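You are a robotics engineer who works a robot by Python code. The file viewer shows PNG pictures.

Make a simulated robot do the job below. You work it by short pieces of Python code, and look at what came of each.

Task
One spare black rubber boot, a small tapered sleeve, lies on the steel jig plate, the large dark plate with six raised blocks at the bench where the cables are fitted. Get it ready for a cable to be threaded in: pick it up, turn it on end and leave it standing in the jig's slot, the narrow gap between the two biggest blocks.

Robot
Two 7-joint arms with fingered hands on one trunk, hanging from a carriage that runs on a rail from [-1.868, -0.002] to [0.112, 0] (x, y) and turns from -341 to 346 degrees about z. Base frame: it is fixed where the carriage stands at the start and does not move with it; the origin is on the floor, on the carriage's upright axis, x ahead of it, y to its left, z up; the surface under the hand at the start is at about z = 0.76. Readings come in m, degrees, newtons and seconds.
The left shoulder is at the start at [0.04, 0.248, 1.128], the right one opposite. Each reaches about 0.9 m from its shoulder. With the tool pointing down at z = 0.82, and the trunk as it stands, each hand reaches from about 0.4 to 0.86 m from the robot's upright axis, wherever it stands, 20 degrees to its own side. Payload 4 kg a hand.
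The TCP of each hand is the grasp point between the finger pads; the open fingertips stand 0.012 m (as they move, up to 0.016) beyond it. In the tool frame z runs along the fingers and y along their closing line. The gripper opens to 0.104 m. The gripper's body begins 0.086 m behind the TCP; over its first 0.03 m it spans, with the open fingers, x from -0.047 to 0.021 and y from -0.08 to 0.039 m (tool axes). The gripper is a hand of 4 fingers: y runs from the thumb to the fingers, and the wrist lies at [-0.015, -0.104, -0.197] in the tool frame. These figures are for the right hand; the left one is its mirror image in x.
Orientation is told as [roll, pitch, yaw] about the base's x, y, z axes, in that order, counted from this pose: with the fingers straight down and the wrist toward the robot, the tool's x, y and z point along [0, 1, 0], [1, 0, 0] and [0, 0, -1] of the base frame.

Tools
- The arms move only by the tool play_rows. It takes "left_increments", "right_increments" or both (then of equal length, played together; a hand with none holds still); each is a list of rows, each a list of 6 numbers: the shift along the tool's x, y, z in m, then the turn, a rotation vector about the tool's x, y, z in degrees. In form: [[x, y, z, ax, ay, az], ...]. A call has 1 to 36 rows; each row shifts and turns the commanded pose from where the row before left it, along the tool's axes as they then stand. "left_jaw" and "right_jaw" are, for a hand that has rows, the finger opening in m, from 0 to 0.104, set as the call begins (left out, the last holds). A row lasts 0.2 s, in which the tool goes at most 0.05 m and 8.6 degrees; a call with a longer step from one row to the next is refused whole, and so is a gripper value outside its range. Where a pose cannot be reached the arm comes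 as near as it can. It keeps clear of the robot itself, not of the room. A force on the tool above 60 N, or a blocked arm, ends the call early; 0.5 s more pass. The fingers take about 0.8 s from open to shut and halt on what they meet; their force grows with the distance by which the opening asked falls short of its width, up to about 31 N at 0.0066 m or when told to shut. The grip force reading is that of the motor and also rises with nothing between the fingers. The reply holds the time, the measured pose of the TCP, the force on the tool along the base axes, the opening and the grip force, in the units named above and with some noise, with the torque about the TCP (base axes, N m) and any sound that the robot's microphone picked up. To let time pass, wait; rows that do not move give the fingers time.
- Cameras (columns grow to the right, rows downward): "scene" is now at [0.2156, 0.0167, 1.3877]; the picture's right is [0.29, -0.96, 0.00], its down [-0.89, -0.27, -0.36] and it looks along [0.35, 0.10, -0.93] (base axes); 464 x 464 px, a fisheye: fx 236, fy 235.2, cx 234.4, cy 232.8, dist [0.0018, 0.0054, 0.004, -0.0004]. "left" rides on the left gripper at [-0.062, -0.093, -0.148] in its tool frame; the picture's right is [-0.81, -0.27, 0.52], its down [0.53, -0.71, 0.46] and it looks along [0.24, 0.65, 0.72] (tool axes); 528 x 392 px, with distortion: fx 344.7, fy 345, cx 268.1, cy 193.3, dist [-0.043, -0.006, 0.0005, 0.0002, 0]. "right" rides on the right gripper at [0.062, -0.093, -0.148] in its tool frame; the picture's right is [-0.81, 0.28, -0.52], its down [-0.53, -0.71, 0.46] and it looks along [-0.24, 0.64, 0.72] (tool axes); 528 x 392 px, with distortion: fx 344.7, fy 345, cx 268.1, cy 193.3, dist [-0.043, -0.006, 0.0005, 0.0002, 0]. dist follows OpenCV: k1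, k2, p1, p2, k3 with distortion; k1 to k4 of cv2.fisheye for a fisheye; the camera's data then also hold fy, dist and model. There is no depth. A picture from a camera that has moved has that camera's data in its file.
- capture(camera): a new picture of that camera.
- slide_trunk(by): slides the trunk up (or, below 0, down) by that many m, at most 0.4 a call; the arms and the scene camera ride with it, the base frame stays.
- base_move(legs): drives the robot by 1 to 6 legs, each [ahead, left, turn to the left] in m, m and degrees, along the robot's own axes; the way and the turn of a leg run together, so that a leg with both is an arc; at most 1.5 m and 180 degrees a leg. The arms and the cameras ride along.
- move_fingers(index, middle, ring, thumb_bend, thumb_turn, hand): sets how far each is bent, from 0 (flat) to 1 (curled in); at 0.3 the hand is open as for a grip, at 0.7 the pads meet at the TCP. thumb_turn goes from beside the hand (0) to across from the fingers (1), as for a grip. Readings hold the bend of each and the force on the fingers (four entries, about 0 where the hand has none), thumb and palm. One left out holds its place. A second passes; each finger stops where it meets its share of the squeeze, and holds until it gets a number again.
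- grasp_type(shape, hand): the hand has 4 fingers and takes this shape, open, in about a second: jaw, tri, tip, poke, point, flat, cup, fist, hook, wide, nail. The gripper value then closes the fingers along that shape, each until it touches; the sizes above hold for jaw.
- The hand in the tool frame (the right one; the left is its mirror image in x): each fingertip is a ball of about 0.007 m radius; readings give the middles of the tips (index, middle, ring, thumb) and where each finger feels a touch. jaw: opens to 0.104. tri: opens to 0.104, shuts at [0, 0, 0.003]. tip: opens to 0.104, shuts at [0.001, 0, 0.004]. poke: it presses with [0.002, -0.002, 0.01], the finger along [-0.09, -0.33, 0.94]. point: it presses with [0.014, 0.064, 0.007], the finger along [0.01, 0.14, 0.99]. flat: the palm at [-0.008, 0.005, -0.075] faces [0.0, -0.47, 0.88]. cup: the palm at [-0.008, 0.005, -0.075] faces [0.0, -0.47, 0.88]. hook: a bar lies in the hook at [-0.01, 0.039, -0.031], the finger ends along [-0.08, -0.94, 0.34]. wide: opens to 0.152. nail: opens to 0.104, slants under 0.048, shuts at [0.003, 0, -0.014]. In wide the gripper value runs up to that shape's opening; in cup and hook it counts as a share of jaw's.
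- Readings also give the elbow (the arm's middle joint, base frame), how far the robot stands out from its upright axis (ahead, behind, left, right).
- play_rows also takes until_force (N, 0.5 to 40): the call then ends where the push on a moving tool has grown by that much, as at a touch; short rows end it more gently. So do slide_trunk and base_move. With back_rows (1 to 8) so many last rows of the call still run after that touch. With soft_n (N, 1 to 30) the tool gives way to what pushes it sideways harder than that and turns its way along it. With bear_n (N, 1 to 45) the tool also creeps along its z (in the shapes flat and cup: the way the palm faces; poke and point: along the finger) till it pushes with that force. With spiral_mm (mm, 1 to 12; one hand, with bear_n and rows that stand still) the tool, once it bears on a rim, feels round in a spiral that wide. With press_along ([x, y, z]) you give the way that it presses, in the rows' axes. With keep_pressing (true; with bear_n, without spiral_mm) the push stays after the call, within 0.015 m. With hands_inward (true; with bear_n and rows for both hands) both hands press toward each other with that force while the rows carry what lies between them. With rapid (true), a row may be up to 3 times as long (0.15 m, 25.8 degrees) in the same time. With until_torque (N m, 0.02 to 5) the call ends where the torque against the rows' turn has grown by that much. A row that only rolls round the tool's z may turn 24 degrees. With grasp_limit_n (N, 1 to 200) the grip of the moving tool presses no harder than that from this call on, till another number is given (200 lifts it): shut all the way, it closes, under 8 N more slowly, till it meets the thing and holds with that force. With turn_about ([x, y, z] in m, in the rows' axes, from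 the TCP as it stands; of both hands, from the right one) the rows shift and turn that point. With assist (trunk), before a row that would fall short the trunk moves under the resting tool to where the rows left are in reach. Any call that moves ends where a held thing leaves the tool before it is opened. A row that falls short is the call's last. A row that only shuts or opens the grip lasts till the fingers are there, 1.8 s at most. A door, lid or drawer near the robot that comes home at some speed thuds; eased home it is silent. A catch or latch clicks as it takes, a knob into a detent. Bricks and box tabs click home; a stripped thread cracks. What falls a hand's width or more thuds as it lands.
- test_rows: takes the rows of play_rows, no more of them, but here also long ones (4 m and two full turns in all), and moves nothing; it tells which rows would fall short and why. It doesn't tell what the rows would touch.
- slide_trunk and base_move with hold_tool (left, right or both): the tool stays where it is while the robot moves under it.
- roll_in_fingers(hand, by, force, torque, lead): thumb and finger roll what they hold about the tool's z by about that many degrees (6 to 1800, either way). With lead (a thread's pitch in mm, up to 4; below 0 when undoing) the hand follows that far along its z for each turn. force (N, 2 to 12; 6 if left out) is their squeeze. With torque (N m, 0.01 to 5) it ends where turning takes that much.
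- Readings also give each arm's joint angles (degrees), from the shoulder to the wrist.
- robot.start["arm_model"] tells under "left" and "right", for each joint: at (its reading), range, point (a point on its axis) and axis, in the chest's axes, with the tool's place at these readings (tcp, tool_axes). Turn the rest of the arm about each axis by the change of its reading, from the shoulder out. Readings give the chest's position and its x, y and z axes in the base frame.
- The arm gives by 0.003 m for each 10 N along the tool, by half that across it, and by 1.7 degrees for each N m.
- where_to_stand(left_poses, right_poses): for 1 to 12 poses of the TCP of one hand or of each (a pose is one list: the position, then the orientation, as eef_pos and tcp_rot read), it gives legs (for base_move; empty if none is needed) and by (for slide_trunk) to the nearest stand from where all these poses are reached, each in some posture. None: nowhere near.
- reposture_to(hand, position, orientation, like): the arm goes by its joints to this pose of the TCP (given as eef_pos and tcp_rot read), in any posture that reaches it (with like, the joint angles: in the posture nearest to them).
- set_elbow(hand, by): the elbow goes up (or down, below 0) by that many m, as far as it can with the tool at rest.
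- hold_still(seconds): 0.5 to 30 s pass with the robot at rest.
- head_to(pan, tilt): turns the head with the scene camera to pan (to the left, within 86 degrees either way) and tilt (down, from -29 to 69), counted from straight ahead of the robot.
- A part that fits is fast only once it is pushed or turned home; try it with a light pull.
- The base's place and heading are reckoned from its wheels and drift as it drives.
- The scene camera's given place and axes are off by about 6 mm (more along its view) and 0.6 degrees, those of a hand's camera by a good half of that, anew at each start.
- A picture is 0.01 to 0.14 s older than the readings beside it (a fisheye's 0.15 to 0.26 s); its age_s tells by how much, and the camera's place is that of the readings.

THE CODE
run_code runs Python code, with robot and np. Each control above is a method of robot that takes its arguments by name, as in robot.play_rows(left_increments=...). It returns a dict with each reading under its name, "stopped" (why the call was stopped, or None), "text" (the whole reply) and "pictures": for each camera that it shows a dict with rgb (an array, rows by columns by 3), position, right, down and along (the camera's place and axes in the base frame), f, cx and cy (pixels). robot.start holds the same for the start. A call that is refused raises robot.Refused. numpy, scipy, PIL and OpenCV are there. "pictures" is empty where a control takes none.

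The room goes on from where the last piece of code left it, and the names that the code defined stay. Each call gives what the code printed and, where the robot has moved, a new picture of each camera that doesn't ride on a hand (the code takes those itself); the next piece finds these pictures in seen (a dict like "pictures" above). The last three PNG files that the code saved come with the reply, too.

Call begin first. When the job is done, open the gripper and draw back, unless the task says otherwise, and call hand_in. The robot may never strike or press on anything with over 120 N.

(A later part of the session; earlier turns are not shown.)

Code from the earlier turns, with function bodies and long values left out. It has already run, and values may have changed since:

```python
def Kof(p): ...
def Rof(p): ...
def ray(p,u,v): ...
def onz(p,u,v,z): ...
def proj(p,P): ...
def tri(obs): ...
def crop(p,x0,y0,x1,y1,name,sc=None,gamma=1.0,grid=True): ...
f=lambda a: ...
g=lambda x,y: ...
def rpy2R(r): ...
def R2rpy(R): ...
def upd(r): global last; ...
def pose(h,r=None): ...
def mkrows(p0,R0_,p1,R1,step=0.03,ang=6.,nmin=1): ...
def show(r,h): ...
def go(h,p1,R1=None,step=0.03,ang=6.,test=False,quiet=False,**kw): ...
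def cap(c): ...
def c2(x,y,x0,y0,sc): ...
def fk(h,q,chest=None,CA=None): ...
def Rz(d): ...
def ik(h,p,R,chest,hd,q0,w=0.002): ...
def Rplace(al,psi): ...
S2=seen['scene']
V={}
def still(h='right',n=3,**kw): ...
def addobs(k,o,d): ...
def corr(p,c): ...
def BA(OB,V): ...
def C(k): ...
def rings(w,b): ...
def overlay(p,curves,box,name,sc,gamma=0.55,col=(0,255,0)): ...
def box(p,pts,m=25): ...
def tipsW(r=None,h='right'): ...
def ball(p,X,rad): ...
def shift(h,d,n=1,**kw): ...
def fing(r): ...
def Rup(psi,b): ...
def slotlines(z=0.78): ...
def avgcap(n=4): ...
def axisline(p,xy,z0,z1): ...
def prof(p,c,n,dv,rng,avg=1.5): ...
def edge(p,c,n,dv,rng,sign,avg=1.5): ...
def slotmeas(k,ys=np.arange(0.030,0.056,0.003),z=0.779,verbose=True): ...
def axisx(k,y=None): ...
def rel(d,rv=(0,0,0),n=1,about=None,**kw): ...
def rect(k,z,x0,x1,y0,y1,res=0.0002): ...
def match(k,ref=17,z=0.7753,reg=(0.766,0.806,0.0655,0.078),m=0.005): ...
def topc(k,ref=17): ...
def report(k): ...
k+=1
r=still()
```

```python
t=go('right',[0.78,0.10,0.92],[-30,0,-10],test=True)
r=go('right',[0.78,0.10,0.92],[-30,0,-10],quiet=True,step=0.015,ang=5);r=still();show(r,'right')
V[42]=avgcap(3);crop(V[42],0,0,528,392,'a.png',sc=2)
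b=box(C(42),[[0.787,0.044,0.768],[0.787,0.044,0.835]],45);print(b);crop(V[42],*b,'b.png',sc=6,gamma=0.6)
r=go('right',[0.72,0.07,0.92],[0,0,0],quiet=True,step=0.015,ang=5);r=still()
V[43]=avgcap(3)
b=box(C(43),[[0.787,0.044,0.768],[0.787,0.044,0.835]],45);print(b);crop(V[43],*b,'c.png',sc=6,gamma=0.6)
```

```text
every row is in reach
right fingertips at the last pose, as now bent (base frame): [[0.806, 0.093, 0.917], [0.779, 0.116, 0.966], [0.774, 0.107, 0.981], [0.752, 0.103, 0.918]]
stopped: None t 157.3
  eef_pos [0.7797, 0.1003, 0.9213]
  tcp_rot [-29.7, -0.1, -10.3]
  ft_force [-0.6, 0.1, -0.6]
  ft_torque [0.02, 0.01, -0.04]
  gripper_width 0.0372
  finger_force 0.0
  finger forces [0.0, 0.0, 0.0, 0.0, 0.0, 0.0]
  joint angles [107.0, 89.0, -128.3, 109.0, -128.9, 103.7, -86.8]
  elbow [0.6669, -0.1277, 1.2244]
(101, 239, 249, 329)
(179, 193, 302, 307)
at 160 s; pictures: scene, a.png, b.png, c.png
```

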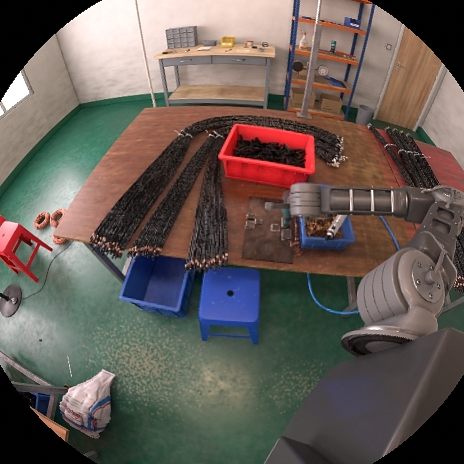

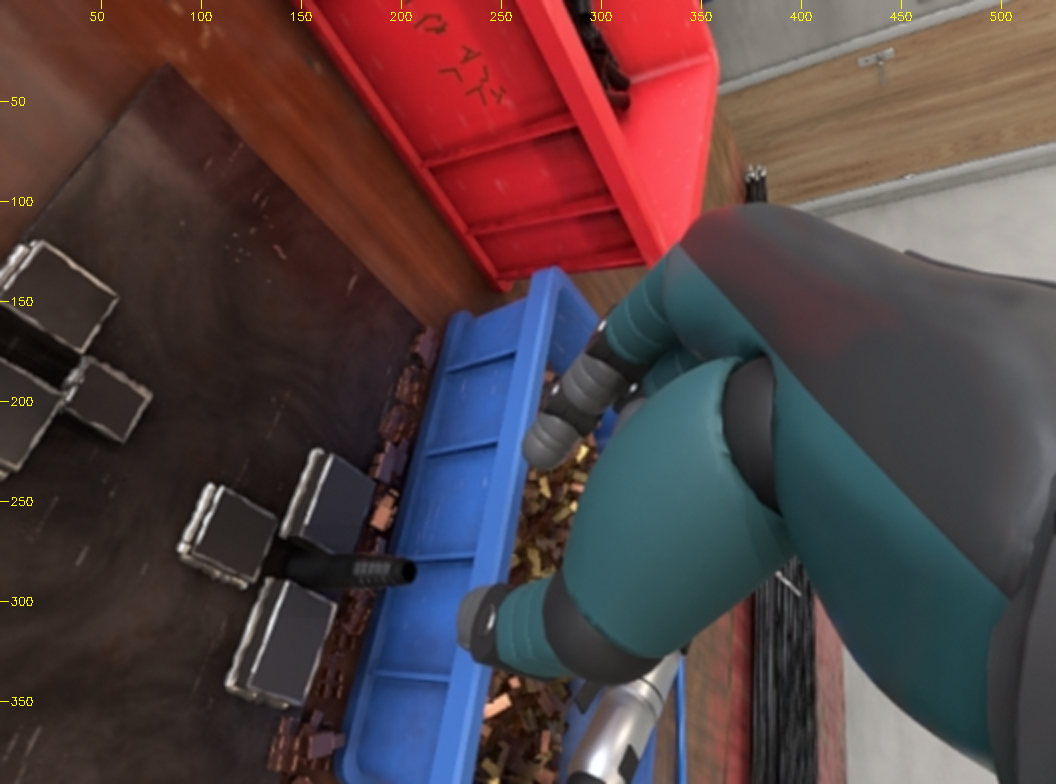

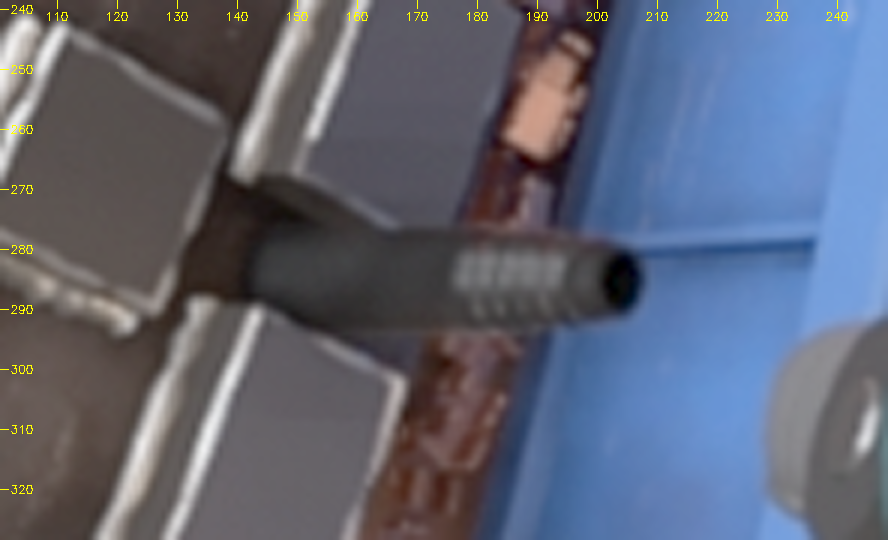

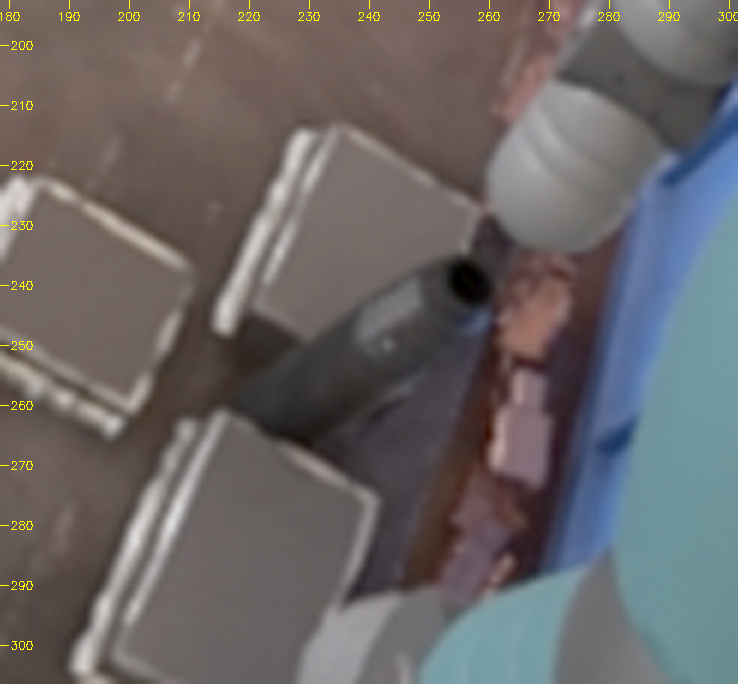

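```python
X,e=tri([(C(42),*c2(622,280,101,239,6)),(C(43),*c2(467,283,179,193,6)),(C(40),f(397),f(529))]);print('top',X,e)
print('foot',onz(C(42),147.5,284.5,0.7685))
t=go('right',[0.70,0.16,1.03],[0,0,0],test=True)
r=go('right',[0.70,0.16,1.03],[0,0,0],quiet=True,step=0.02);print(r['stopped'])
r=upd(robot.grasp_type(shape='jaw',hand='right'))
r=still(n=4,right_jaw=0.104,grasp_limit_n=200)
r=upd(robot.hold_still(seconds=5));show(r,'right')
V[44]=avgcap(2);crop(V[44],0,0,528,392,'a.png',sc=2)
S4=cap('scene');crop(S4,225,165,345,275,'b.png',sc=8,gamma=0.7);crop(S2,225,165,345,275,'c.png',sc=8,gamma=0.7)
```

```text
top [0.7862 0.0444 0.8335] [array([-1.5, -0.3]), array([-0. , -0.3]), array([-0.5, -2.1])]
foot [0.7867 0.0436 0.7685]
every row is in reach
right fingertips at the last pose, as now bent (base frame): [[0.726, 0.16, 1.026], [0.695, 0.151, 1.077], [0.692, 0.135, 1.085], [0.671, 0.16, 1.027]]
None
stopped: None t 169.2
  eef_pos [0.698, 0.16, 1.0306]
  tcp_rot [0.0, 0.1, 0.1]
  ft_force [-0.5, 0.0, -0.1]
  ft_torque [-0.02, 0.0, -0.02]
  gripper_width 0.1033
  finger_force 0.2
  finger forces [0.0, 0.0, 0.0, 0.0, 0.0, 0.0]
  joint angles [104.9, 104.7, -105.0, 136.2, -129.5, 98.8, -82.0]
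  elbow [0.6366, -0.2044, 1.2119]
at 169 s; pictures: scene, a.png, b.png, c.png
```

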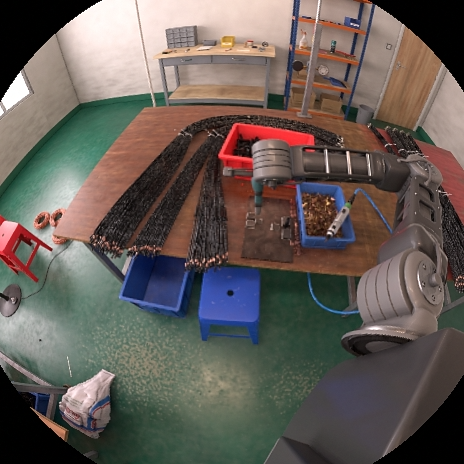

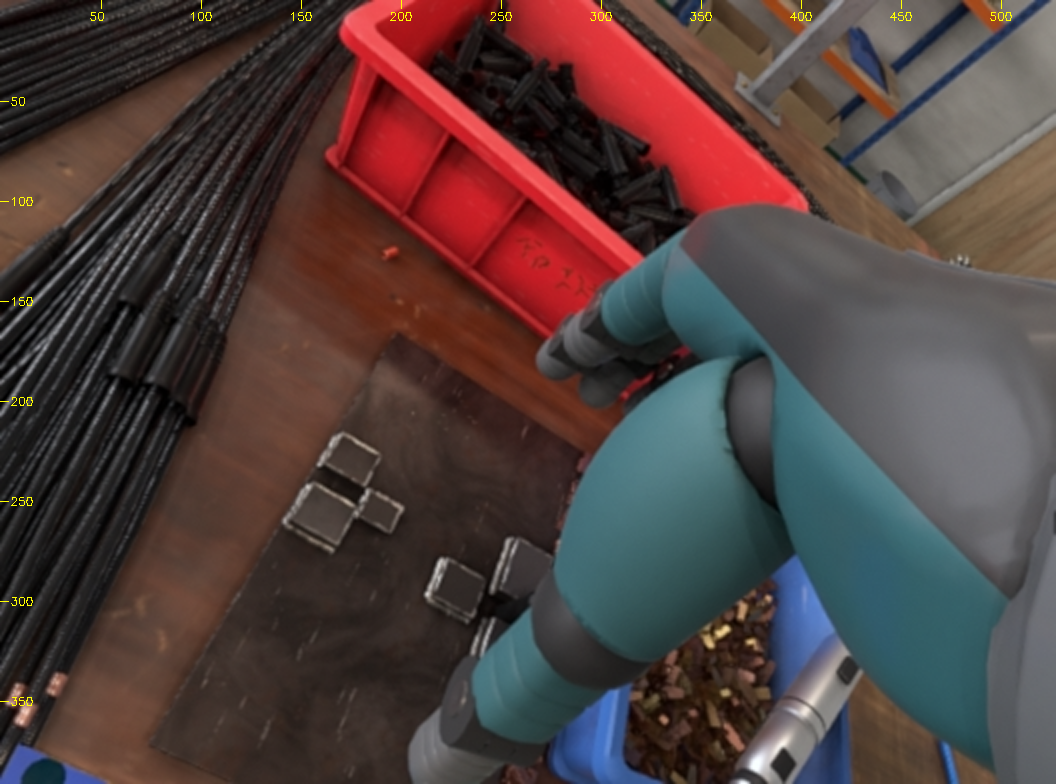

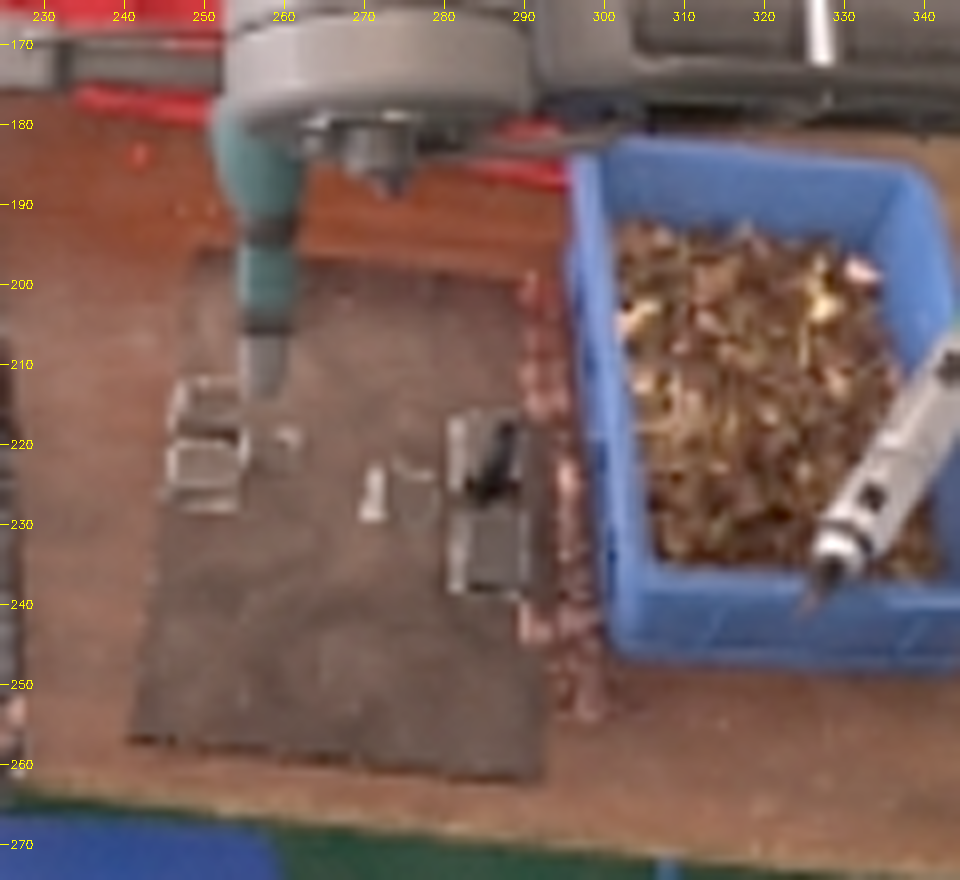

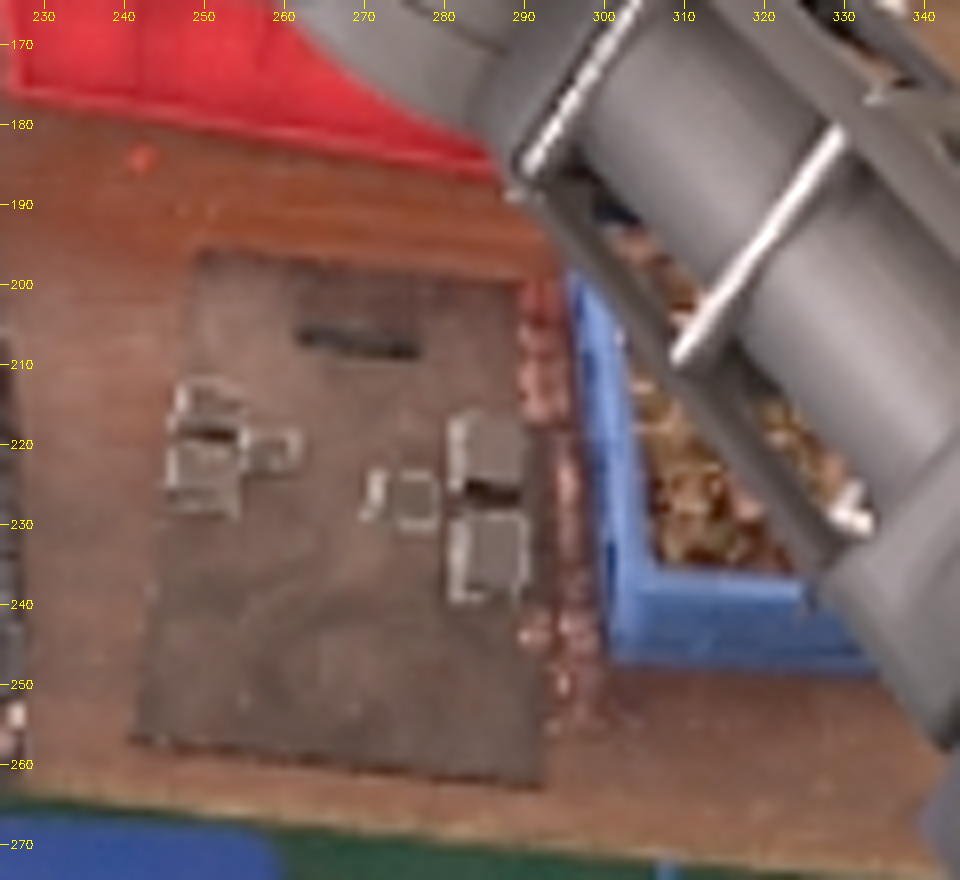

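Request:
hand_in()

```text
Handed in.
```

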